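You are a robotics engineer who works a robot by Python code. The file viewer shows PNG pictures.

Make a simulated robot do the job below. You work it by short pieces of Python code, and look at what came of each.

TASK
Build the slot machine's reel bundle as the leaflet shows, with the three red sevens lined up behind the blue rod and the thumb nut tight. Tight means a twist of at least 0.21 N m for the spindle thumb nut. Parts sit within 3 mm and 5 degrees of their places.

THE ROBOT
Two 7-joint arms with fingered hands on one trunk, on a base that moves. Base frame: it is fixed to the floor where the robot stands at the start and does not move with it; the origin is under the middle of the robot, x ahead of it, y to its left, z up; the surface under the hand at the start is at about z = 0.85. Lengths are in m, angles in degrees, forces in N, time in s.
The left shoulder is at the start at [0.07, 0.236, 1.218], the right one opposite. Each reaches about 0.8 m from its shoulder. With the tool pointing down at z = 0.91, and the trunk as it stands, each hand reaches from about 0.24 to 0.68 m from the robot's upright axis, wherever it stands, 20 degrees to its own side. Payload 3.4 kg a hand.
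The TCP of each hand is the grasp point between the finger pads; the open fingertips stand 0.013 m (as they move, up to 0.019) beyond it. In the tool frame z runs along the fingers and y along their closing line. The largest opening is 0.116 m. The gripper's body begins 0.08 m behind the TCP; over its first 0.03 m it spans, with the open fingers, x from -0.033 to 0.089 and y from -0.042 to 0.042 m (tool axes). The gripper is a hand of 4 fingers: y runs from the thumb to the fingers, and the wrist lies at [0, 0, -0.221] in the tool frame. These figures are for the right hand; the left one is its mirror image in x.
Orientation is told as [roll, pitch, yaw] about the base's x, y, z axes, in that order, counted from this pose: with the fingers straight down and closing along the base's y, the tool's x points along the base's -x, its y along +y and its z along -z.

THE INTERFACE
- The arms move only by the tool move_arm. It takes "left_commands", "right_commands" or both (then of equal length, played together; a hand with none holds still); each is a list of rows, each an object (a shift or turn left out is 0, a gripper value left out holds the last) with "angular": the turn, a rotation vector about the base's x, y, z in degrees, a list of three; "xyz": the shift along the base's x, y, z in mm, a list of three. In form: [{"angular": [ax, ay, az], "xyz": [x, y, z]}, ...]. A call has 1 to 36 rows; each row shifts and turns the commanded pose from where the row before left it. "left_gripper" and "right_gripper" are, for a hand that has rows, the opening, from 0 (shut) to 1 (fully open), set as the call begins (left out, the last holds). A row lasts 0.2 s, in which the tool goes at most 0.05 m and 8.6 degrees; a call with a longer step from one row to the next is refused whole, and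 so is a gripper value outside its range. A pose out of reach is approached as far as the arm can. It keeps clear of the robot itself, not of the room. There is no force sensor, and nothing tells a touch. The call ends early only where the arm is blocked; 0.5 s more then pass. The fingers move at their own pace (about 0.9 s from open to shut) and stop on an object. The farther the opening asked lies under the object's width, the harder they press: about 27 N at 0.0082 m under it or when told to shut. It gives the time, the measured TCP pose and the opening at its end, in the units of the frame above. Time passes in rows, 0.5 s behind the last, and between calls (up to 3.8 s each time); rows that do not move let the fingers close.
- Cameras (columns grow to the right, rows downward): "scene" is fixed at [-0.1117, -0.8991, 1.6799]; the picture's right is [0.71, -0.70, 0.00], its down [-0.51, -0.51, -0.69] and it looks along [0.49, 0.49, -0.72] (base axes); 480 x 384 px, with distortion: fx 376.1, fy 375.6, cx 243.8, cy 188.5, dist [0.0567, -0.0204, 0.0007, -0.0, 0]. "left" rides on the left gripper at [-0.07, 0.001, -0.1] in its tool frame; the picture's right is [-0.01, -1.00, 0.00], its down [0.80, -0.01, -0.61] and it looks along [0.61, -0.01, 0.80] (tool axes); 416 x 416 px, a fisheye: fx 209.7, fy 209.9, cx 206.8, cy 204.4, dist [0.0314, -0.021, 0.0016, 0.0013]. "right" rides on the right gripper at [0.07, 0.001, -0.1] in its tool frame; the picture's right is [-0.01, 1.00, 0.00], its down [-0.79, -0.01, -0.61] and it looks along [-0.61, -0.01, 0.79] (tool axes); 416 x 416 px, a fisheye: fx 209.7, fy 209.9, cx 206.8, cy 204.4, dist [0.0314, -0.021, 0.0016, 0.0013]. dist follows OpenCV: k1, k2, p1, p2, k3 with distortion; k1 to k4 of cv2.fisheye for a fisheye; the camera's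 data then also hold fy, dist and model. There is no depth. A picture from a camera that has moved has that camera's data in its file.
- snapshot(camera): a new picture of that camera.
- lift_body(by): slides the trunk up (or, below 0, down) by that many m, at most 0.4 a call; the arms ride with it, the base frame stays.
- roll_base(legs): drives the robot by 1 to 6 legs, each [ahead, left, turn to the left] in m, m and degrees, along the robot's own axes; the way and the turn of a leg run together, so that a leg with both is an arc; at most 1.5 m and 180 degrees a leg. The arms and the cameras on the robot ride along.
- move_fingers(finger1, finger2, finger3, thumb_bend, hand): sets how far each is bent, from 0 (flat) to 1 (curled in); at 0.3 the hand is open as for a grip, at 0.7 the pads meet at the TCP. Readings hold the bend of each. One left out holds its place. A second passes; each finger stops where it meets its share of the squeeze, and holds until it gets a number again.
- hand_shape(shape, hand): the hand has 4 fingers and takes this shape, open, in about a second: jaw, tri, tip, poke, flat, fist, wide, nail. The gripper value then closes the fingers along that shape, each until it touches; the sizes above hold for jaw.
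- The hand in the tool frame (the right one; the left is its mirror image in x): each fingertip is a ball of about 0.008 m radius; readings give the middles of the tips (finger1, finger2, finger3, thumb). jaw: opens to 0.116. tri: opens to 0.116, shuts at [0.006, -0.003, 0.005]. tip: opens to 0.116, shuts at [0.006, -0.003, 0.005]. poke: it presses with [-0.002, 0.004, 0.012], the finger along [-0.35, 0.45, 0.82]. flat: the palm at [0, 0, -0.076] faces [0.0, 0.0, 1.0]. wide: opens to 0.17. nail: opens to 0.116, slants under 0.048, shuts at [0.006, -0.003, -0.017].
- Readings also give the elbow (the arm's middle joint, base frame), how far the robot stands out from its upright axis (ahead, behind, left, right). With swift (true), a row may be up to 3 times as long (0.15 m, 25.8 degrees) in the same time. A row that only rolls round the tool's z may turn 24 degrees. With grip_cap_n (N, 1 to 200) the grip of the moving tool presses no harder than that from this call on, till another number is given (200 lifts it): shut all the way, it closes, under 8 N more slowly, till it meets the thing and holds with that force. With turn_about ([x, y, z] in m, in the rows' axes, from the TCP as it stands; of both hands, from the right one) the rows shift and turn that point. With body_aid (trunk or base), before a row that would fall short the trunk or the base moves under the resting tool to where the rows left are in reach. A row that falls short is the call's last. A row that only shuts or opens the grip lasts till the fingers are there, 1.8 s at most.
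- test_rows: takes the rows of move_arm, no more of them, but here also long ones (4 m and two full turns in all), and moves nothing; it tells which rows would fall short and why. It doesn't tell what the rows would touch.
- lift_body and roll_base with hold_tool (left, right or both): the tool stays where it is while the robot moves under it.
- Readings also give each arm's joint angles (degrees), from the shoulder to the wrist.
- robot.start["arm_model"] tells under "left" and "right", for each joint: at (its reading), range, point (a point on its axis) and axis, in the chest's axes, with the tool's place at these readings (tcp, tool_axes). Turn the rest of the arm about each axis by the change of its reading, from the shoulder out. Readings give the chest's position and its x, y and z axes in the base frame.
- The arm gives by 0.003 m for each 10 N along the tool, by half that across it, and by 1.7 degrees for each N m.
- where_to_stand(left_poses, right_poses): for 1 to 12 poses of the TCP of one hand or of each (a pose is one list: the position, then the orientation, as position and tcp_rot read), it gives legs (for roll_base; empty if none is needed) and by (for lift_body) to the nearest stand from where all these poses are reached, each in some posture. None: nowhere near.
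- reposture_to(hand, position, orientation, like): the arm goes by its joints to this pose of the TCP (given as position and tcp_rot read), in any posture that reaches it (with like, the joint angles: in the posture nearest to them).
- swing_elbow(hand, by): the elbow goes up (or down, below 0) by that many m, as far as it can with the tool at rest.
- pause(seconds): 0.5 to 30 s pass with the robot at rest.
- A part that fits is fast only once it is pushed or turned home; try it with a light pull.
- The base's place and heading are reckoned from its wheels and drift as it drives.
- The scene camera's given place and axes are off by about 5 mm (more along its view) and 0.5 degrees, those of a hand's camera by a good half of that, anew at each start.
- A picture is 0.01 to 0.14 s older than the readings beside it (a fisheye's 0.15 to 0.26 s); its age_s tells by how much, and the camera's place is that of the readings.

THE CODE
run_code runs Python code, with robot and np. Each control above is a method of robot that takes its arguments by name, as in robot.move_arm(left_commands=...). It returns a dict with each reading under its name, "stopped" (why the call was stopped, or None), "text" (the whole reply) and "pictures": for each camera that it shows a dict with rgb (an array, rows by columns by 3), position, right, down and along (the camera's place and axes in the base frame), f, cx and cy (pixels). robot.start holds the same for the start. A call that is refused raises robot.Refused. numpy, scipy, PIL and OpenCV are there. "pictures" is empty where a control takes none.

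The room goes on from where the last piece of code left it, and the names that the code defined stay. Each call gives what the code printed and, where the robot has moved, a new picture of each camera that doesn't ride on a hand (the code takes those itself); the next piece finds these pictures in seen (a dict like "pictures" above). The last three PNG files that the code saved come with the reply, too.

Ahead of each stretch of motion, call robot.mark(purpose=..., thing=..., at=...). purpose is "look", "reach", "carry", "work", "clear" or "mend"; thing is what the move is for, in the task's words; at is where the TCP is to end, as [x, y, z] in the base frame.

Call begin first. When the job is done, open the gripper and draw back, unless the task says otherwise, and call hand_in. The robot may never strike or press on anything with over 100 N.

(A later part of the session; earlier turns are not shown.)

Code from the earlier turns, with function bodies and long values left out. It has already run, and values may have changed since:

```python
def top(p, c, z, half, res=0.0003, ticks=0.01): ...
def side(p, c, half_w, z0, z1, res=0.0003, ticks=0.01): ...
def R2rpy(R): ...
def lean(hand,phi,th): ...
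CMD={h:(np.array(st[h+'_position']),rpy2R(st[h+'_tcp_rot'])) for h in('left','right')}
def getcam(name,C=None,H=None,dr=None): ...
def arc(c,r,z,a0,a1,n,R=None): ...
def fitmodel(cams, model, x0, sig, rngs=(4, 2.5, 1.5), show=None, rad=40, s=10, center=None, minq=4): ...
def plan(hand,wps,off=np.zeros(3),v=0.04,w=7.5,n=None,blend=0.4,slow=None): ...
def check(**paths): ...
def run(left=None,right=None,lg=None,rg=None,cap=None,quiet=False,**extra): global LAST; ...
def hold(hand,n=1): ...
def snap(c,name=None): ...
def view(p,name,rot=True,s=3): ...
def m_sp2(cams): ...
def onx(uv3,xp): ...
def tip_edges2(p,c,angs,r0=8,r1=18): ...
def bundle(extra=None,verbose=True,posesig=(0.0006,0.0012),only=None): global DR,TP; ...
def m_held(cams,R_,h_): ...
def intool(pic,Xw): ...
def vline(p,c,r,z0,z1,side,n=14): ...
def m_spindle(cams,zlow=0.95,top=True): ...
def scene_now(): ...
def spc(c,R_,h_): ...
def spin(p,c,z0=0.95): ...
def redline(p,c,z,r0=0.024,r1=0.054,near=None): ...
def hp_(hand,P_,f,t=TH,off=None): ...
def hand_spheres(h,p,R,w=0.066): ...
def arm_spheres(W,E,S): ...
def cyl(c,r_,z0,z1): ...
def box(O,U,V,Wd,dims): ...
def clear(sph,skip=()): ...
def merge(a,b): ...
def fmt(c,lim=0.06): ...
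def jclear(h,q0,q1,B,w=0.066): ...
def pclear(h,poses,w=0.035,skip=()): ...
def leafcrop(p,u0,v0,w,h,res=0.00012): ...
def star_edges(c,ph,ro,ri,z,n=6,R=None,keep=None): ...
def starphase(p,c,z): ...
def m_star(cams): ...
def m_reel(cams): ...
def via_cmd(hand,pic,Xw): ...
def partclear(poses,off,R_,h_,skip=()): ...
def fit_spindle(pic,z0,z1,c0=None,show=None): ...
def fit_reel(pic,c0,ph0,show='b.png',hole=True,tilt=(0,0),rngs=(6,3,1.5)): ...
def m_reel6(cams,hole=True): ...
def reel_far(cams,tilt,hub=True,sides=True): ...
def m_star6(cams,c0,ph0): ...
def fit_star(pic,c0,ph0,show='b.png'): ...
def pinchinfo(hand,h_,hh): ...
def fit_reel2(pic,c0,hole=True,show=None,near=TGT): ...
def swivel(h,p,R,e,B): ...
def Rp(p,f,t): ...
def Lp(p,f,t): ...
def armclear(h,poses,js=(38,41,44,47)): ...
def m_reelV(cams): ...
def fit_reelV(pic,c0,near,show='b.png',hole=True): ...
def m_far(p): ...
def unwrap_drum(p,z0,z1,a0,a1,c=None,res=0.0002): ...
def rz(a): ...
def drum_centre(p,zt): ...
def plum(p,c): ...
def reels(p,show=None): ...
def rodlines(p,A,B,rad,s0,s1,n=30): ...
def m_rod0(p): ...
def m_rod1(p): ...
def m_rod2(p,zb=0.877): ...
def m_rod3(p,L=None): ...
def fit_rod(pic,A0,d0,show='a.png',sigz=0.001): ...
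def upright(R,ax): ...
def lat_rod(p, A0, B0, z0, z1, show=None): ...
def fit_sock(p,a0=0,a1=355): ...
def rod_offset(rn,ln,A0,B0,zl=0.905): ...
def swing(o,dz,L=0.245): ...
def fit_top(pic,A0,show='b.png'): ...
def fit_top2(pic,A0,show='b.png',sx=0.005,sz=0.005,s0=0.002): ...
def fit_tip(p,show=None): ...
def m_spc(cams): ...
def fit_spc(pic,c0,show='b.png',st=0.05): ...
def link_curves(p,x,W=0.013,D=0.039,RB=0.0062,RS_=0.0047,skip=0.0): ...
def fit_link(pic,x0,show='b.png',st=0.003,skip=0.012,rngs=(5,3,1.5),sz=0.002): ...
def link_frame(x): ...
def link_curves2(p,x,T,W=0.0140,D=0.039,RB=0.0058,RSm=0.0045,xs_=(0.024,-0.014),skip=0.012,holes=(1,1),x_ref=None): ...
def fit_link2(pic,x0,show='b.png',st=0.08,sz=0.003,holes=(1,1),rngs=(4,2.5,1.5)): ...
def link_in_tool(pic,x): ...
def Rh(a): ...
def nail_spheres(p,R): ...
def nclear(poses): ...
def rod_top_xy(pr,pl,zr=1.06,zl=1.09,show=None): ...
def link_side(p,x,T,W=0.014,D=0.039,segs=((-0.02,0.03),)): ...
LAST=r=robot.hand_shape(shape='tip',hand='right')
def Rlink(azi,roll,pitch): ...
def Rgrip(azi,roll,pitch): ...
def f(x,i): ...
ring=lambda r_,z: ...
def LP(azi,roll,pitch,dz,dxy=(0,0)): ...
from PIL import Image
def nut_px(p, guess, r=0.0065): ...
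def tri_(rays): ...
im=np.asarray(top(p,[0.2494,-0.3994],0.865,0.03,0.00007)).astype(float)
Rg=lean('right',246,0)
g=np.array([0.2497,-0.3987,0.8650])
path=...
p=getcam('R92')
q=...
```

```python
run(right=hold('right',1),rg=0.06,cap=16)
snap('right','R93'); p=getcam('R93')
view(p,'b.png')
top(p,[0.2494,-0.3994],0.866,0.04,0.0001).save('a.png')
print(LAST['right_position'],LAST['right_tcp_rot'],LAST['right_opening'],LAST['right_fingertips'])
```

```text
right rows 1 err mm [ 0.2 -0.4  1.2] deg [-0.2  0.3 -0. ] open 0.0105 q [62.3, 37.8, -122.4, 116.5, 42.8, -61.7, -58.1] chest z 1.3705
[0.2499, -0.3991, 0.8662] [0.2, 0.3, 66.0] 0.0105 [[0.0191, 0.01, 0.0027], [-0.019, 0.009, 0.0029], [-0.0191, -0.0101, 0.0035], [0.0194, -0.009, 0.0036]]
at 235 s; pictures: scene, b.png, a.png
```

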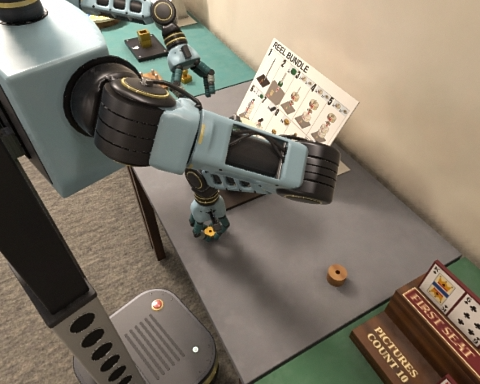

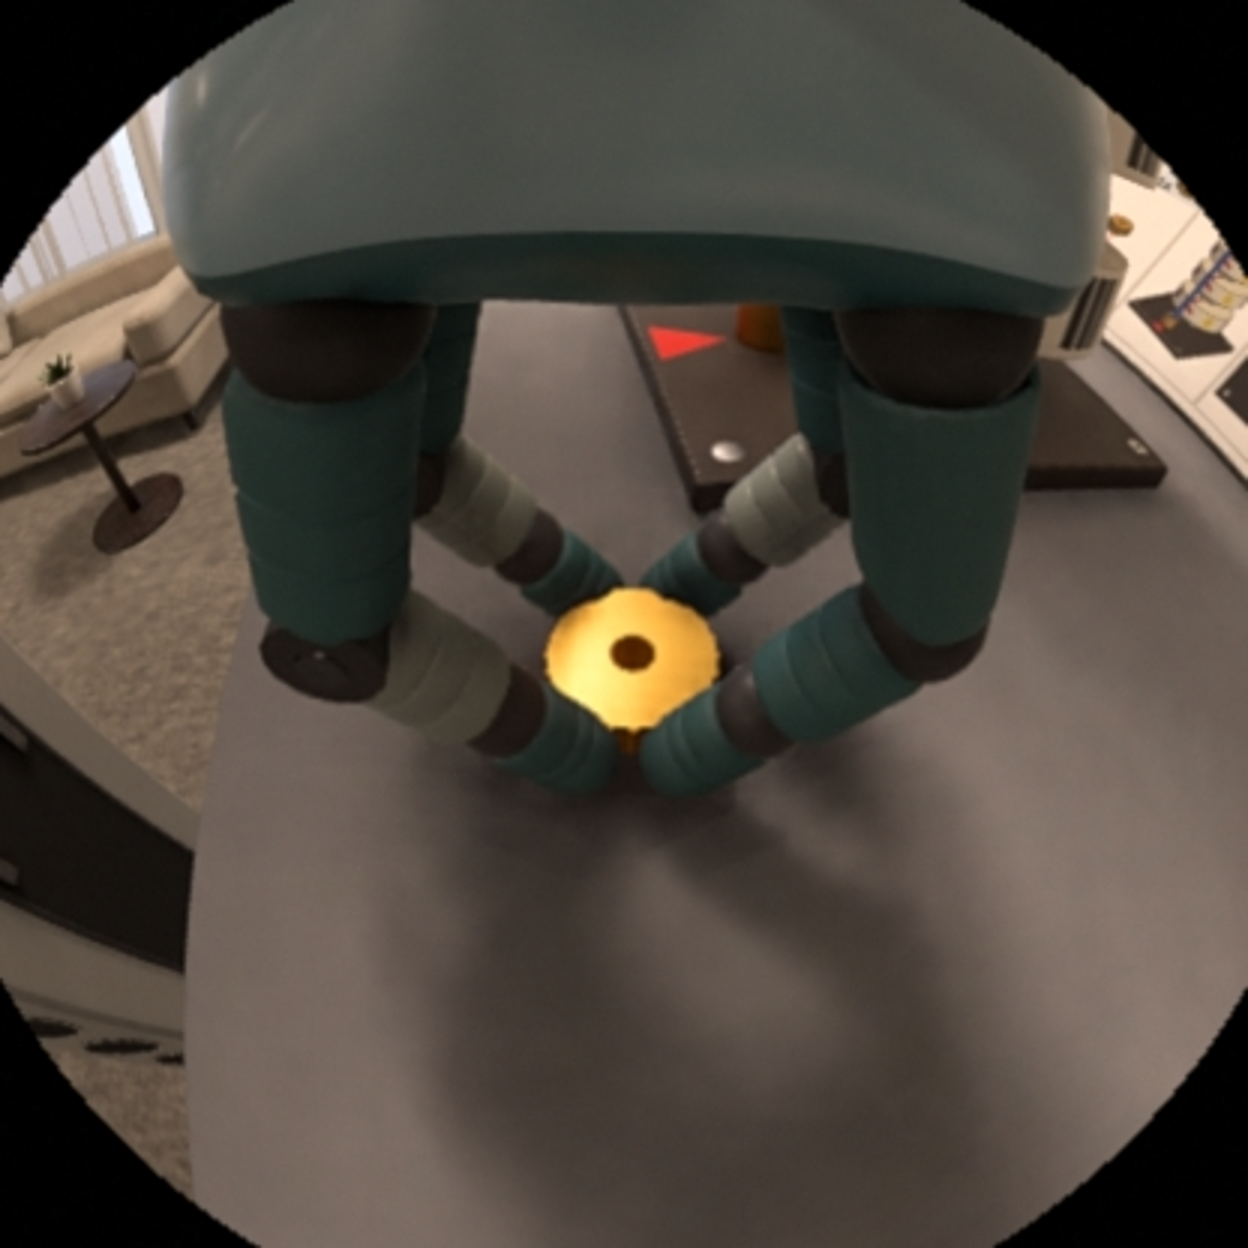

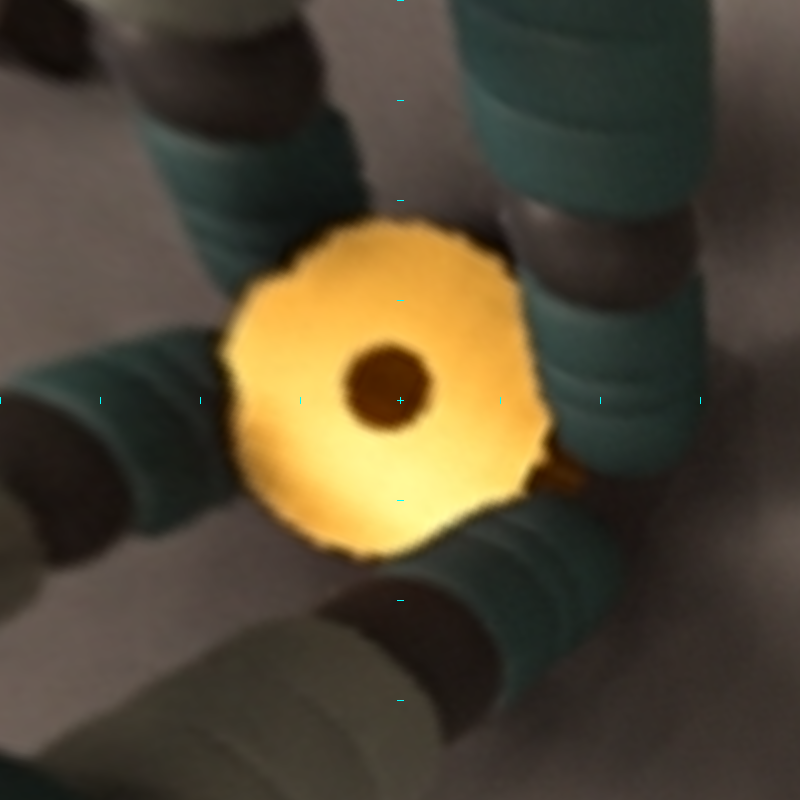

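```python
p0,R0=CMD['right']
SP_=np.array([0.4297,-0.3105])
wps=[(p0+[0,0,0.05],lean('right',250,0)),(np.array([0.275,-0.392,1.10]),lean('right',280,0),0.5),(np.array([0.37,-0.345,1.165]),lean('right',310,0),0.5),(np.array([SP_[0],SP_[1],1.155]),lean('right',323,0),0.4),(np.array([SP_[0],SP_[1],1.134]),lean('right',326,0))]
path=plan('right',wps,v=0.04,w=7.5,slow=((0.03,0.010),(0.025,0.012)))
for p_,R_x in path: print(np.round(p_,4),np.round(R2rpy(R_x),1))
print(check(right=path)); print(pclear('right',path[4:])); armclear('right',path)
full=[(np.array([SP_[0],SP_[1],1.108]),lean('right',f,0)) for f in range(326,-1,-20)]
print(pclear('right',full,skip=('spindle',)))
```

```text
[ 0.2497 -0.3987  0.87  ] [ 0.   0.  66.4]
[ 0.2497 -0.3987  0.8798] [ 0.   0.  67.2]
[ 0.2497 -0.3987  0.8895] [ 0.  0. 68.]
[ 0.2498 -0.3987  0.9002] [ 0.   0.  68.8]
[ 0.2511 -0.3983  0.9176] [ 0.   0.  69.6]
[ 0.2543 -0.3975  0.9466] [ 0.   0.  74.2]
[ 0.2592 -0.3962  0.9844] [ 0.   0.  81.2]
[ 0.2649 -0.3946  1.0237] [ 0.   0.  87.7]
[ 0.2743 -0.391   1.0613] [ 0.   0.  94.8]
[ 0.2881 -0.385   1.0935] [  0.    0.  102.1]
[ 0.3061 -0.3765  1.1184] [  0.    0.  109.4]
[ 0.3281 -0.3657  1.1363] [  0.    0.  116.8]
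[ 0.3498 -0.3547  1.1488] [  0.    0.  124.2]
[ 0.372  -0.3431  1.1577] [  0.    0.  131.1]
[ 0.4016 -0.3267  1.1597] [  0.    0.  136.9]
[ 0.4184 -0.317   1.1561] [  0.   0. 141.]
[ 0.4279 -0.3115  1.1509] [  0.    0.  143.5]
[ 0.4297 -0.3105  1.1398] [  0.    0.  145.2]
[ 0.4297 -0.3105  1.134 ] [  0.   0. 146.]
every row is in reach
spindle 28 (tip), hub 42 (tip), rod 43 (tip), table 55 (tip), stack 57 (finger)
 swivel 38 
 swivel 41 
 swivel 44 
 swivel 47 
hub 20 (tip), rod 25 (tip), stack 37 (tip)
at 235 s; pictures: scene
```

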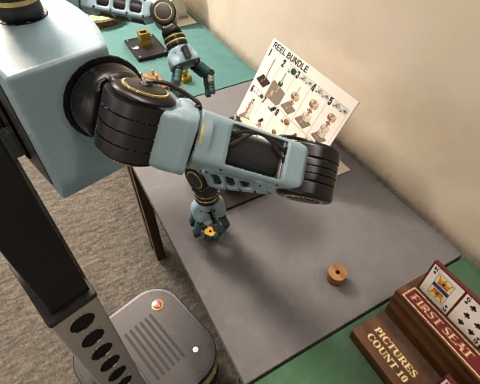

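```python
robot.mark(purpose='carry',thing='thumb nut',at=[0.4297,-0.3105,1.12])
run(right=path)
snap('left','L94'); snap('right','R94')
side(getcam('L94'),SP_,0.04,1.075,1.155,0.00008).save('a.png')
view(getcam('R94'),'b.png')
print(LAST['right_position'],LAST['right_tcp_rot'],LAST['right_opening'],LAST['right_fingertips'],LAST["right joints allow a turn about the tool's z of"])
```

```text
right rows 19 err mm [ 0.9 -0.5  0. ] deg [ 0.1 -0.1  0.1] open 0.0104 q [95.8, 25.0, -99.0, 102.1, 93.7, -82.3, -159.8] chest z 1.3707
[0.4306, -0.311, 1.134] [-0.1, 0.0, 146.1] 0.0104 [[0.0192, 0.0086, 0.003], [-0.0191, 0.0078, 0.0019], [-0.0192, -0.0091, 0.0032], [0.0194, -0.009, 0.0036]] [360.0, -10.0]
at 240 s; pictures: scene, a.png, b.png
```

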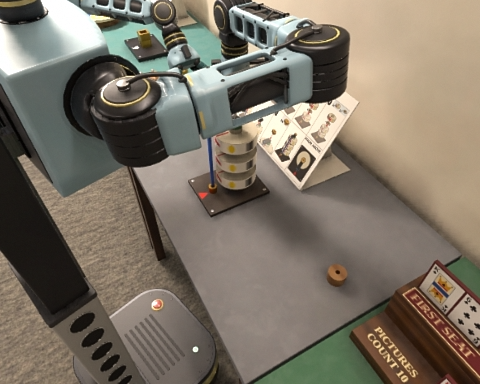

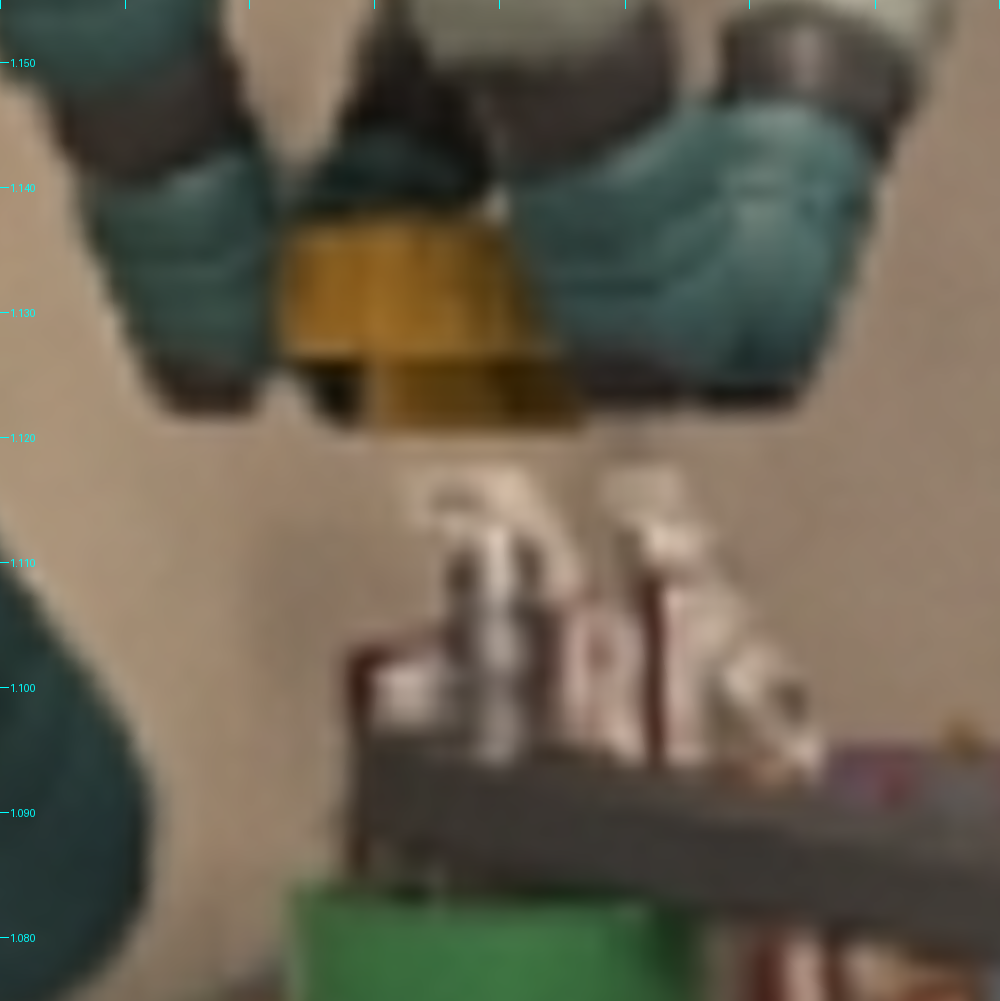

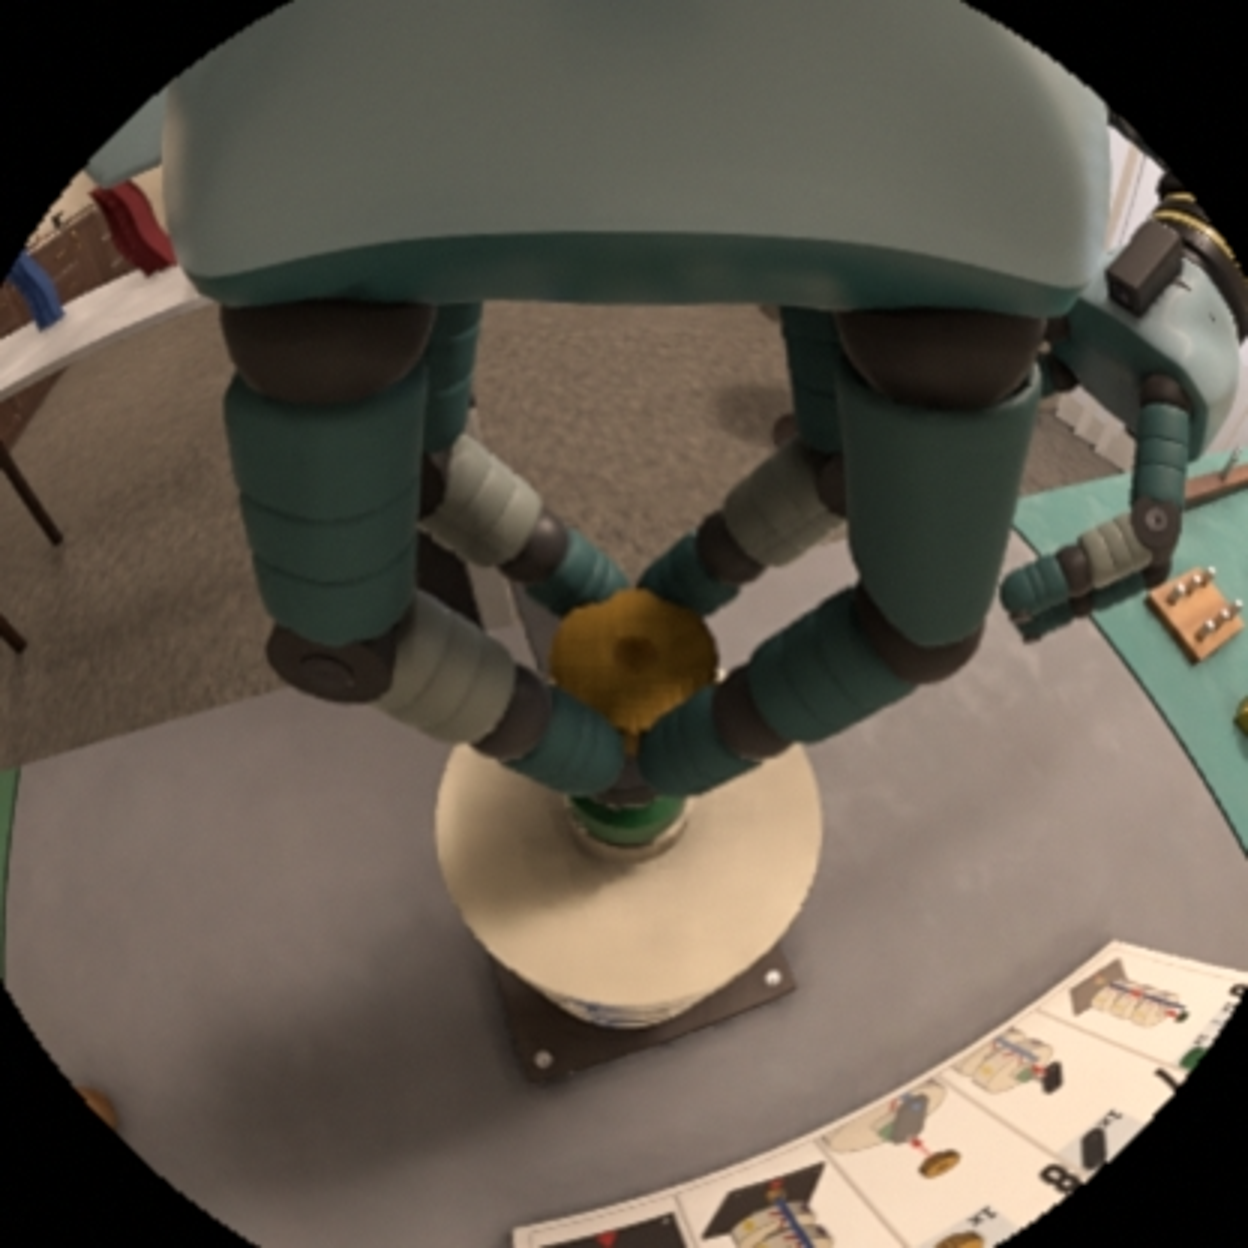

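```python
pl=getcam('L94'); pr=getcam('R94')
im=np.asarray(side(pl,SP_,0.025,1.10,1.14,0.00005)).astype(float)
Image.fromarray(np.clip((im/255)**0.7*280,0,255).astype('uint8')).save('a.png')
d=np.r_[SP_,0]-pl['position']; print('left view dir',np.degrees(np.arctan2(d[1],d[0])))
# nut top in the right picture
for z in (1.1345,1.1355,1.1365):
    q=nut_px(pr,np.array([0.4305,-0.3105,z]),0.0055); print(z,q,intool('R94',q),via_cmd('right','R94',q))
a0=326-75;a1=326+75
f=lambda x,i:[arc([x[0],x[1],x[2]],0.0591,0,a0,a1,40)]
x,sd,ims=fitmodel([pr],f,[SP_[0],SP_[1],1.0575],[0.003,0.003,0.003],show='b.png',rad=90,s=5)[:3]
print('drum',x,sd,intool('R94',x),via_cmd('right','R94',x))
top(pr,SP_,1.1355,0.03,0.00007).save('c.png')
```

```text
left view dir -95.19122209714
1.1345 [ 0.4299 -0.3087  1.1345] [-0.0009 -0.0012 -0.0011] [ 0.4297 -0.309   1.1351]
1.1355 [ 0.4304 -0.3092  1.1355] [-0.0002 -0.0012 -0.0021] [ 0.4302 -0.3094  1.1361]
1.1365 [ 0.431  -0.3096  1.1365] [ 0.0005 -0.0011 -0.0031] [ 0.4308 -0.3099  1.1371]
drum [ 0.4298 -0.3094  1.0555] [0.0001 0.0001 0.0006] [-0.0006 -0.0004  0.0779] [ 0.4294 -0.3098  1.0561]
at 240 s; pictures: a.png, b.png, c.png
```

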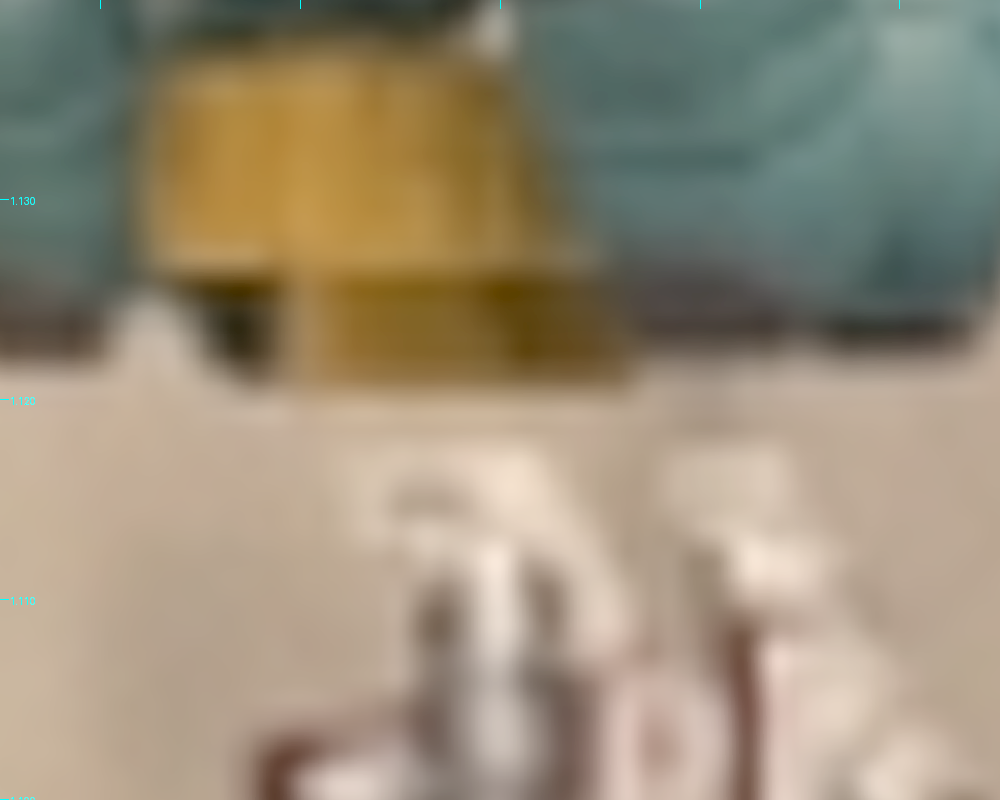

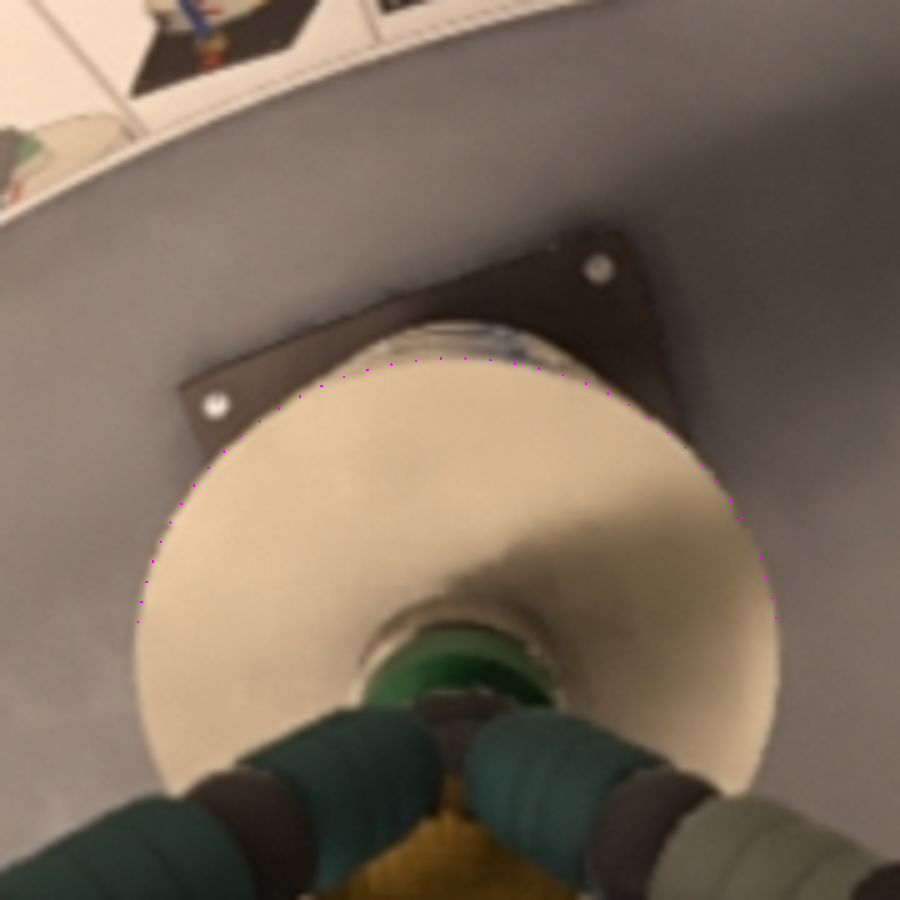

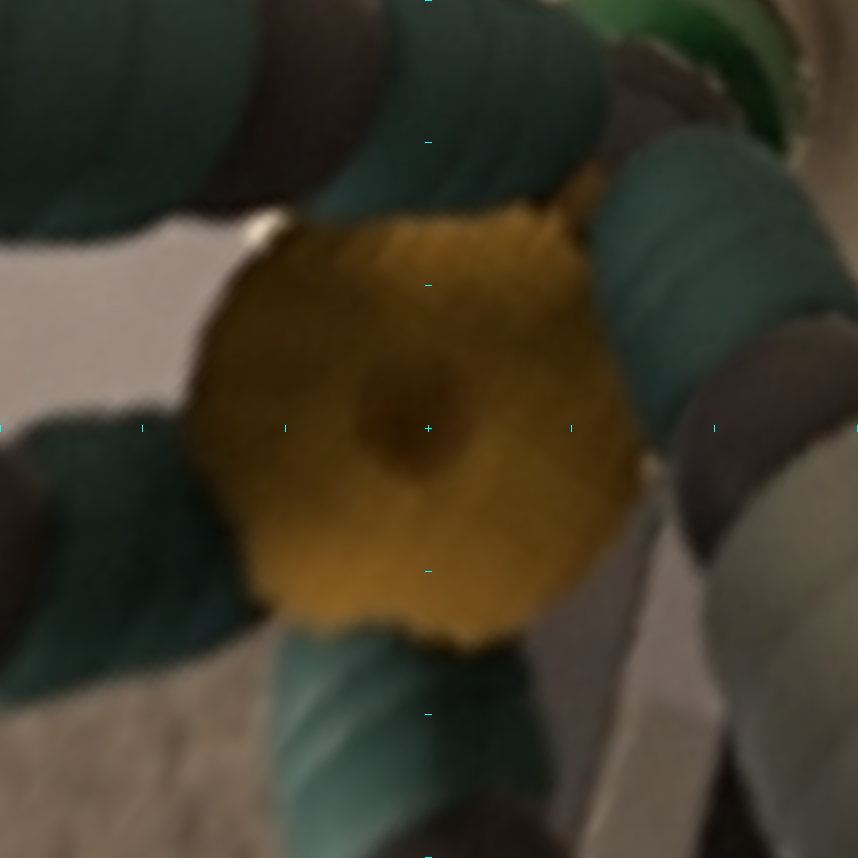

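```python
NC=np.array([0.4280,-0.3103])
Rn=lean('right',326,0)
path=[(np.r_[NC+[0.0003,0],1.1305],Rn),(np.r_[NC,1.1275],Rn),(np.r_[NC,1.1258],Rn)]
run(right=path)
def nutside(nm,fn='a.png',z0=1.075,z1=1.145,hw=0.04,res=0.00007):
    im=np.asarray(side(getcam(nm),SP_,hw,z0,z1,res)).astype(float)
    o=Image.fromarray(np.clip((im/255)**0.8*275,0,255).astype('uint8'))
    if fn: o.save(fn)
    return o
def rep(): print(LAST['right_position'],LAST['right_tcp_rot'],LAST['right_opening'],LAST['right_fingertips'],LAST['right_joint angles'],LAST['stopped'])
snap('left','L95'); snap('right','R95')
nutside('L95'); rep()
pr=getcam('R95')
q=nut_px(pr,np.array([0.4288,-0.3095,1.1275]),0.0055); print(q,intool('R95',q))
x,sd,ims=fitmodel([pr],f,[SP_[0],SP_[1],1.0575],[0.003,0.003,0.003],rad=90,s=5)[:3]
print('drum',x,intool('R95',x))
```

```text
right rows 3 err mm [ 0.   0.  -0.3] deg [0.1 0.  0.1] open 0.0104 q [95.0, 25.1, -99.5, 102.5, 92.7, -81.6, -159.3] chest z 1.3707
[0.428, -0.3103, 1.1255] [-0.1, -0.1, 146.1] 0.0104 [[0.0192, 0.0086, 0.003], [-0.0191, 0.0078, 0.0019], [-0.0192, -0.0091, 0.0032], [0.0194, -0.009, 0.0036]] [95.0, 25.1, -99.5, 102.5, 92.7, -81.6, -159.3] None
[ 0.4288 -0.31    1.1275] [ 0.0005 -0.0008 -0.0023]
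drum [ 0.4305 -0.309   1.0554] [ 0.0013 -0.0023  0.0699]
at 241 s; pictures: scene, a.png
```

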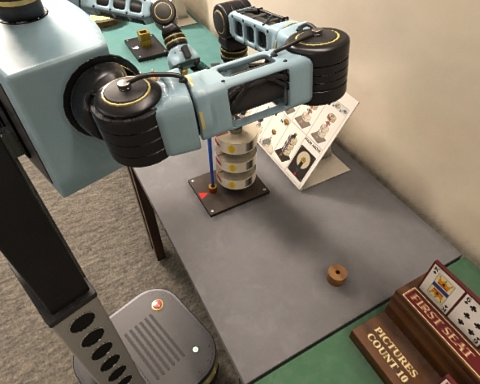

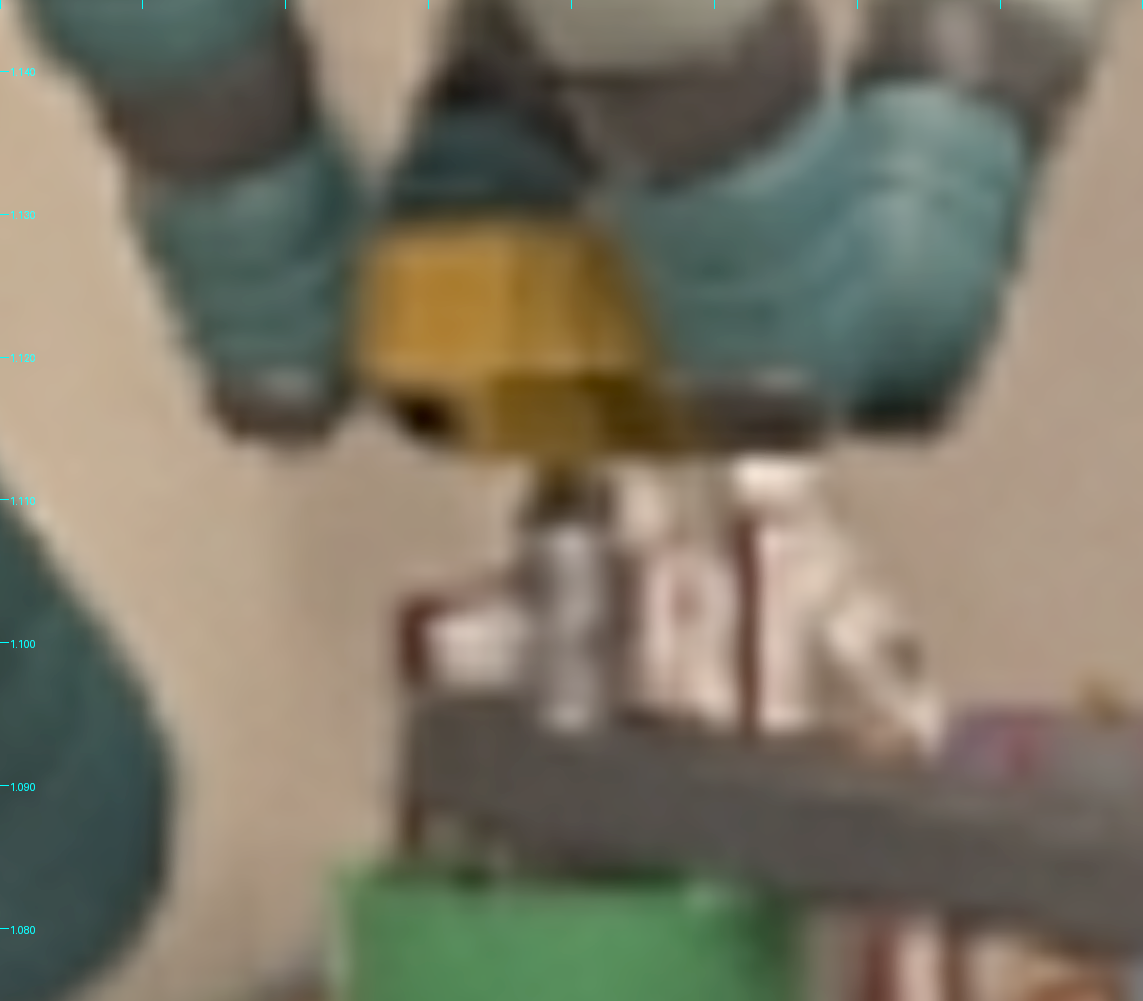

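```python
snap('left','L96'); snap('right','R96')
nutside('L96',z0=1.10,z1=1.135,hw=0.025,res=0.00005)
pr=getcam('R96')
q=nut_px(pr,np.array([0.4288,-0.3095,1.1275]),0.0055); print(q,intool('R96',q))
x,sd,ims=fitmodel([pr],f,[SP_[0],SP_[1],1.0575],[0.003,0.003,0.003],rad=90,s=5)[:3]
print('drum',x,intool('R96',x))
top(pr,SP_,1.1275,0.03,0.00007).save('c.png')
```

```text
[ 0.4288 -0.31    1.1275] [ 0.0005 -0.0008 -0.0023]
drum [ 0.4305 -0.3089  1.0553] [ 0.0013 -0.0024  0.0699]
at 241 s; pictures: a.png, c.png
```

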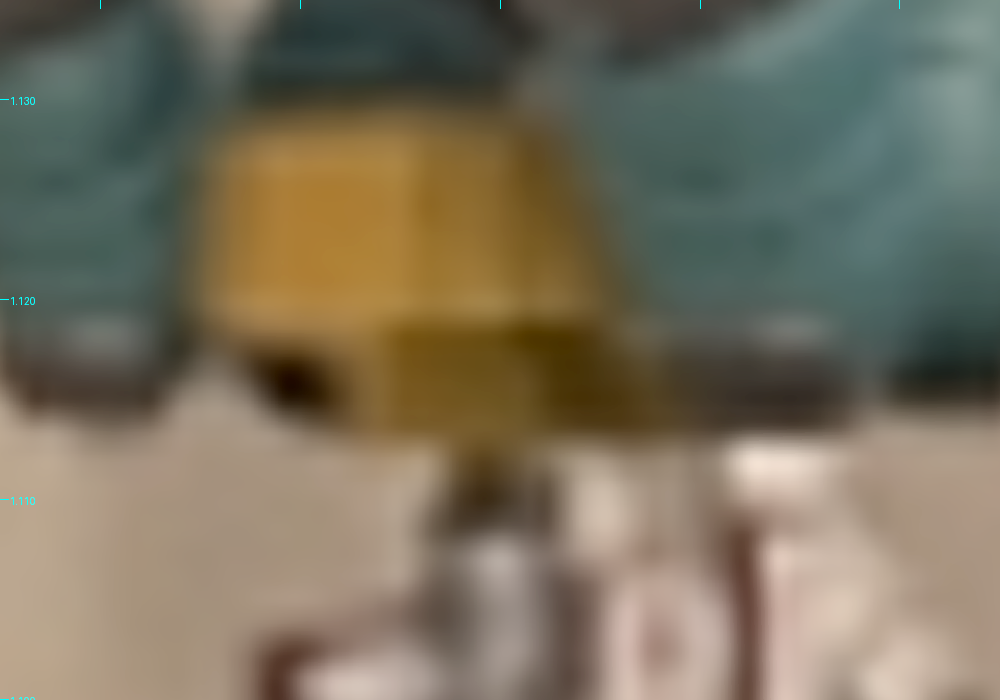

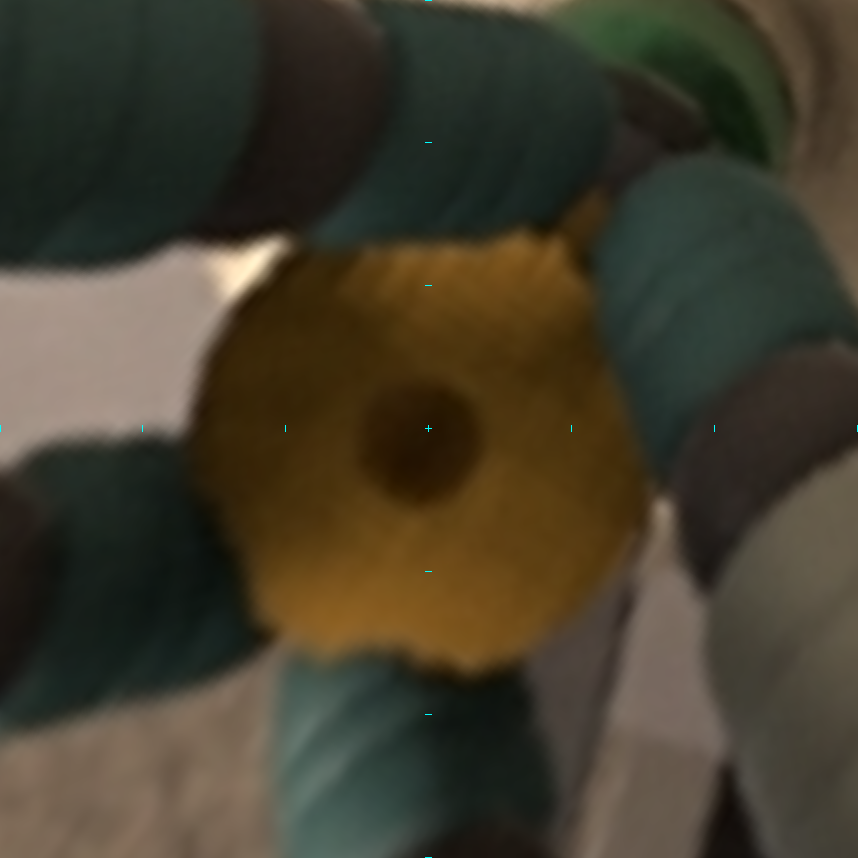

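```python
NC=np.array([0.4289,-0.3096])
path=[(np.r_[NC,1.1258],Rn),(np.r_[NC,1.1243],Rn),(np.r_[NC,1.1228],Rn)]
run(right=path)
snap('left','L97'); snap('right','R97')
nutside('L97',z0=1.10,z1=1.135,hw=0.025,res=0.00005); rep()
pr=getcam('R97')
q=nut_px(pr,np.array([0.4295,-0.3095,1.1245]),0.0055); print(q,intool('R97',q))
x,sd,ims=fitmodel([pr],f,[SP_[0],SP_[1],1.0575],[0.003,0.003,0.003],rad=90,s=5)[:3]
print('drum',x,intool('R97',x))
```

```text
right rows 3 err mm [-0.2 -0.9  0.2] deg [ 0.1 -0.1  0.1] open 0.0105 q [94.7, 24.8, -99.6, 102.2, 92.4, -81.4, -159.3] chest z 1.3707
[0.4287, -0.3105, 1.123] [-0.1, 0.0, 146.1] 0.0105 [[0.0192, 0.0086, 0.003], [-0.0191, 0.0078, 0.0019], [-0.0192, -0.0091, 0.0032], [0.0194, -0.009, 0.0036]] [94.7, 24.8, -99.6, 102.2, 92.4, -81.4, -159.3] None
[ 0.4294 -0.3092  1.1245] [ 0.0003 -0.0012 -0.0021]
drum [ 0.4298 -0.3102  1.0536] [ 0.0012 -0.0005  0.0688]
at 242 s; pictures: scene, a.png
```

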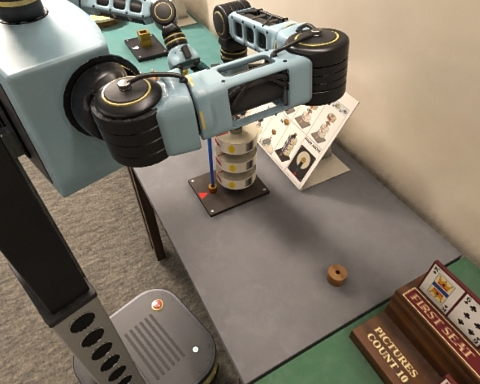

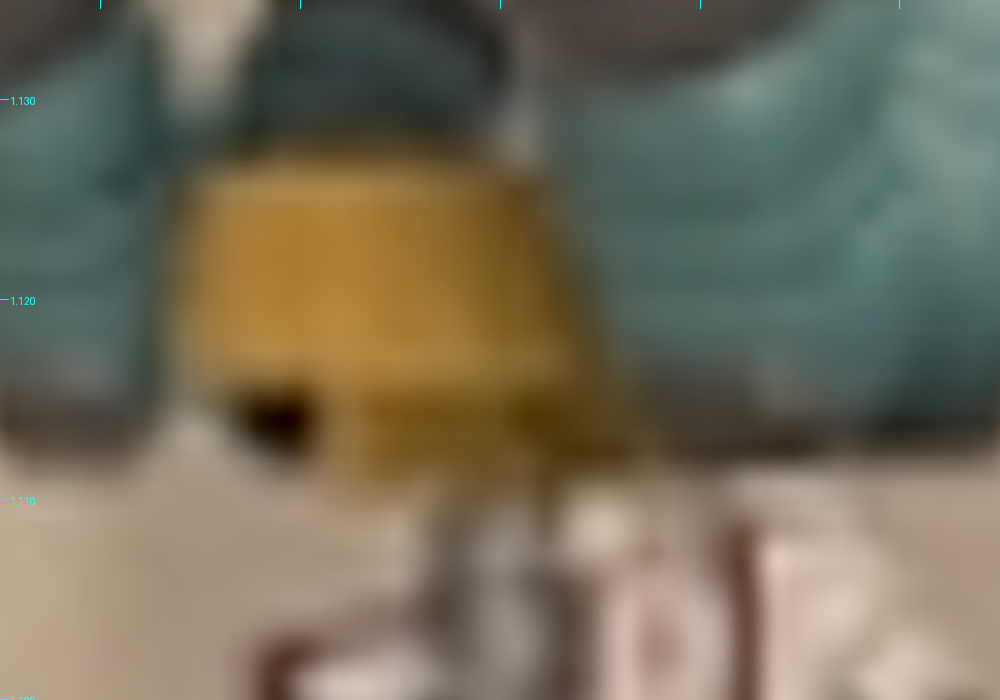

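```python
NC=np.array([0.4289,-0.3098])
path=[(np.r_[NC,1.1212],Rn),(np.r_[NC,1.1198],Rn)]
run(right=path)
snap('left','L98'); snap('right','R98')
nutside('L98',z0=1.10,z1=1.135,hw=0.025,res=0.00005); rep()
pr=getcam('R98')
q=nut_px(pr,np.array([0.4295,-0.3095,1.1215]),0.0055); print(q,intool('R98',q))
x,sd,ims=fitmodel([pr],f,[SP_[0],SP_[1],1.0575],[0.003,0.003,0.003],rad=90,s=5)[:3]
print('drum',x,intool('R98',x))
```

```text
right rows 2 err mm [ 0.1  0.7 -0.8] deg [ 0.1 -0.1  0.1] open 0.0105 q [94.5, 24.8, -99.8, 102.1, 92.1, -81.2, -159.3] chest z 1.3708
[0.429, -0.3091, 1.119] [-0.1, 0.0, 146.1] 0.0105 [[0.0192, 0.0086, 0.003], [-0.0191, 0.0078, 0.0019], [-0.0192, -0.0091, 0.0032], [0.0194, -0.009, 0.0036]] [94.5, 24.8, -99.8, 102.1, 92.1, -81.2, -159.3] None
[ 0.4297 -0.3091  1.1215] [ 0.0004 -0.0008 -0.0021]
drum [ 0.4304 -0.3089  1.0543] [ 0.0009 -0.0012  0.0651]
at 243 s; pictures: scene, a.png
```

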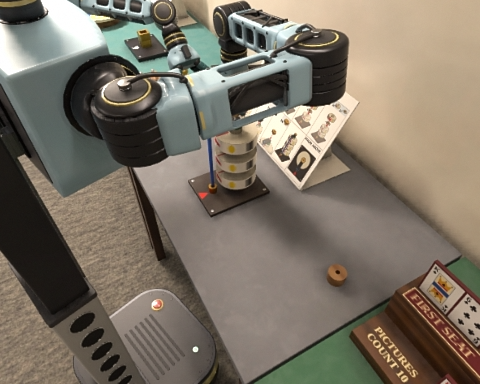

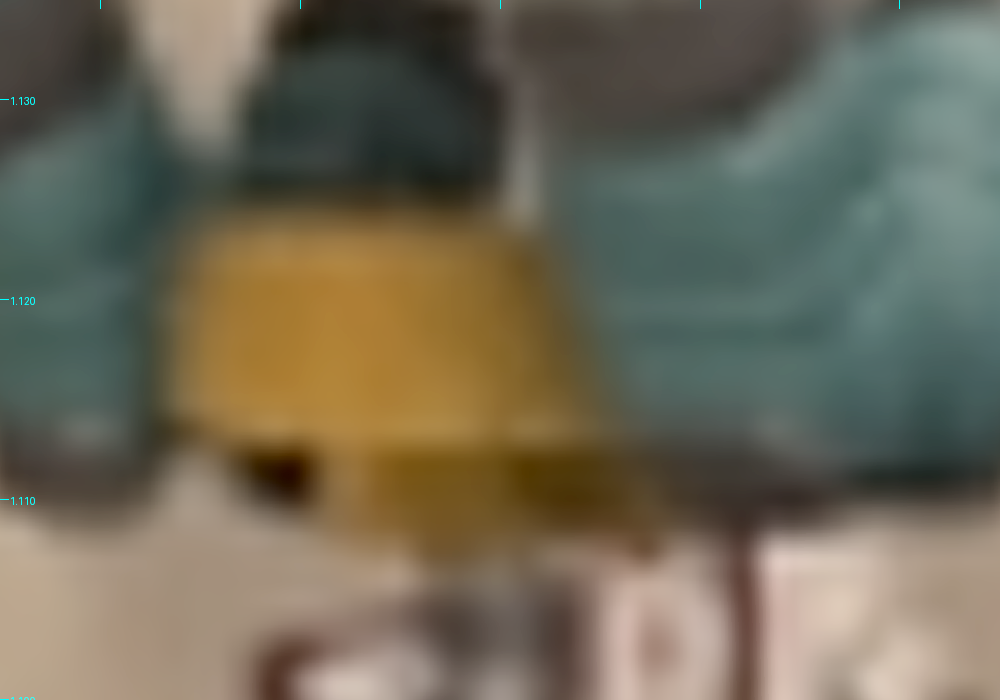

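```python
path=[(np.r_[NC,1.1185],Rn),(np.r_[NC,1.1173],Rn)]
run(right=path)
snap('left','L99'); snap('right','R99')
nutside('L99',z0=1.095,z1=1.130,hw=0.025,res=0.00005); rep()
pr=getcam('R99')
q=nut_px(pr,np.array([0.4295,-0.3095,1.119]),0.0055); print(q,intool('R99',q))
x,sd,ims=fitmodel([pr],f,[SP_[0],SP_[1],1.0575],[0.003,0.003,0.003],rad=90,s=5)[:3]
print('drum',x,intool('R99',x))
def nutz(nm,cols=(-0.011,-0.003)):
    # heights of the head's top and bottom edge in the left view
    res=0.00005; z0,z1=1.085,1.14; hw=0.025
    im=np.asarray(side(getcam(nm),SP_,hw,z0,z1,res,1.0)).astype(float)
    a,b=[int((c+hw)/res) for c in cols]
    r=im[:,a:b].mean(1); y=r[:,0]-r[:,2]; zz=z1-np.arange(len(y))*res
    return zz,r,y
import matplotlib
```

```text
right rows 2 err mm [-0.2  0.5 -1.9] deg [ 0.1 -0.1  0.1] open 0.0105 q [94.1, 24.7, -100.0, 102.1, 91.8, -80.9, -159.3] chest z 1.3707
[0.4287, -0.3093, 1.1154] [-0.1, 0.0, 146.1] 0.0105 [[0.0192, 0.0086, 0.003], [-0.0191, 0.0078, 0.0019], [-0.0192, -0.0091, 0.0032], [0.0194, -0.009, 0.0036]] [94.1, 24.7, -100.0, 102.1, 91.8, -80.9, -159.3] None
[ 0.43   -0.3093  1.119 ] [ 0.0009 -0.001  -0.0026]
drum [ 0.4302 -0.309   1.0549] [ 0.0009 -0.0012  0.0615]
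Traceback (most recent call last):
  File "code190", line 17, in <module>
    import matplotlib
ModuleNotFoundError: No module named 'matplotlib'
at 244 s; pictures: scene, a.png
```

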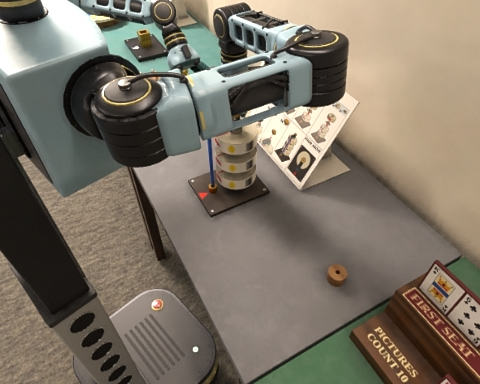

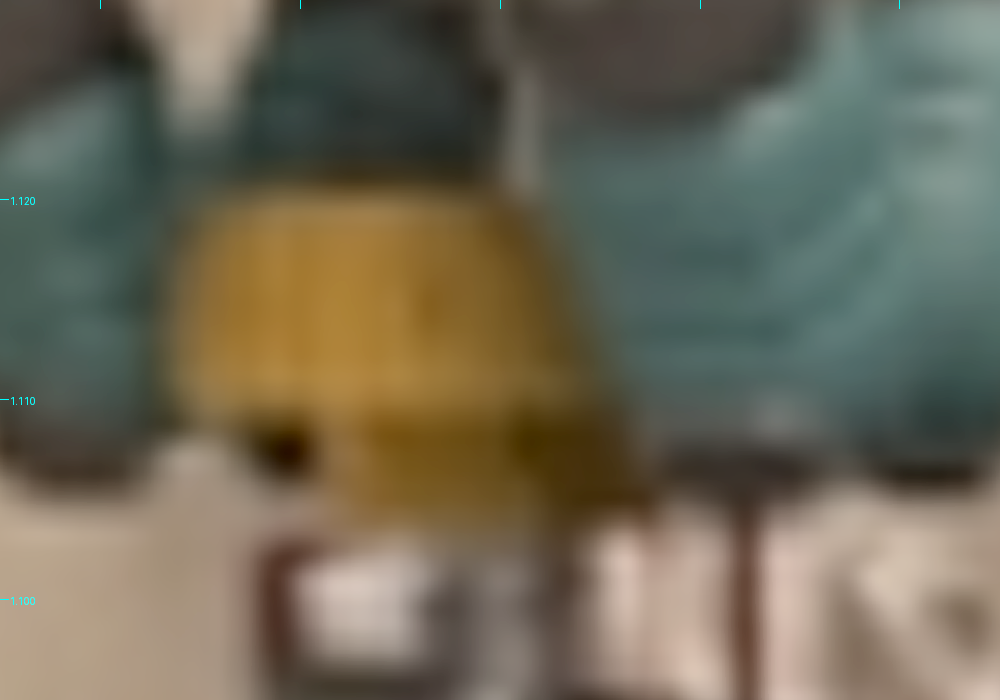

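```python
def nutz(nm,cols=(-0.011,-0.003)):
    res=0.00005; z0,z1=1.085,1.14; hw=0.025
    im=np.asarray(side(getcam(nm),SP_,hw,z0,z1,res,1.0)).astype(float)
    a,b=[int((c+hw)/res) for c in cols]
    r=im[:,a:b].mean(1); zz=z1-np.arange(len(r))*res
    y=r[:,0]; sat=r[:,0]-r[:,2]; i=np.argmax(sat)
    hi=np.median(y[max(0,i-30):i+30]); j=i
    while j>0 and sat[j]>0.25*sat[i]: j-=1
    lo=y[max(0,j-40):j+1].min(); k=i
    while k>0 and y[k]>(hi+lo)/2: k-=1
    return round(zz[k],4)
print([nutz(n) for n in ['L94','L95','L97','L98','L99']])
path=[(np.r_[NC,1.1158],Rn),(np.r_[NC,1.1143],Rn)]
run(right=path)
snap('left','L100'); snap('right','R100')
nutside('L100',z0=1.075,z1=1.130,hw=0.04,res=0.00007); rep(); print(nutz('L100'))
pr=getcam('R100')
q=nut_px(pr,np.array([0.4295,-0.3095,1.116]),0.0055); print(q,intool('R100',q))
x,sd,ims=fitmodel([pr],f,[SP_[0],SP_[1],1.0575],[0.003,0.003,0.003],rad=90,s=5)[:3]
print('drum',x,intool('R100',x))
```

```text
[np.float64(1.1372), np.float64(1.129), np.float64(1.1268), np.float64(1.124), np.float64(1.1202)]
right rows 2 err mm [ 0.3 -0.4 -0.2] deg [0.1 0.  0.1] open 0.0105 q [93.8, 24.8, -100.2, 102.1, 91.4, -80.6, -159.3] chest z 1.3707
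[0.4292, -0.3102, 1.1141] [-0.1, -0.1, 146.1] 0.0105 [[0.0192, 0.0086, 0.003], [-0.0191, 0.0078, 0.0019], [-0.0192, -0.0091, 0.0032], [0.0194, -0.009, 0.0036]] [93.8, 24.8, -100.2, 102.1, 91.4, -80.6, -159.3] None
1.1173
[ 0.4303 -0.3097  1.116 ] [ 0.0009 -0.001  -0.0024]
drum [ 0.4307 -0.3096  1.0552] [ 0.0012 -0.0011  0.0584]
at 244 s; pictures: scene, a.png
```

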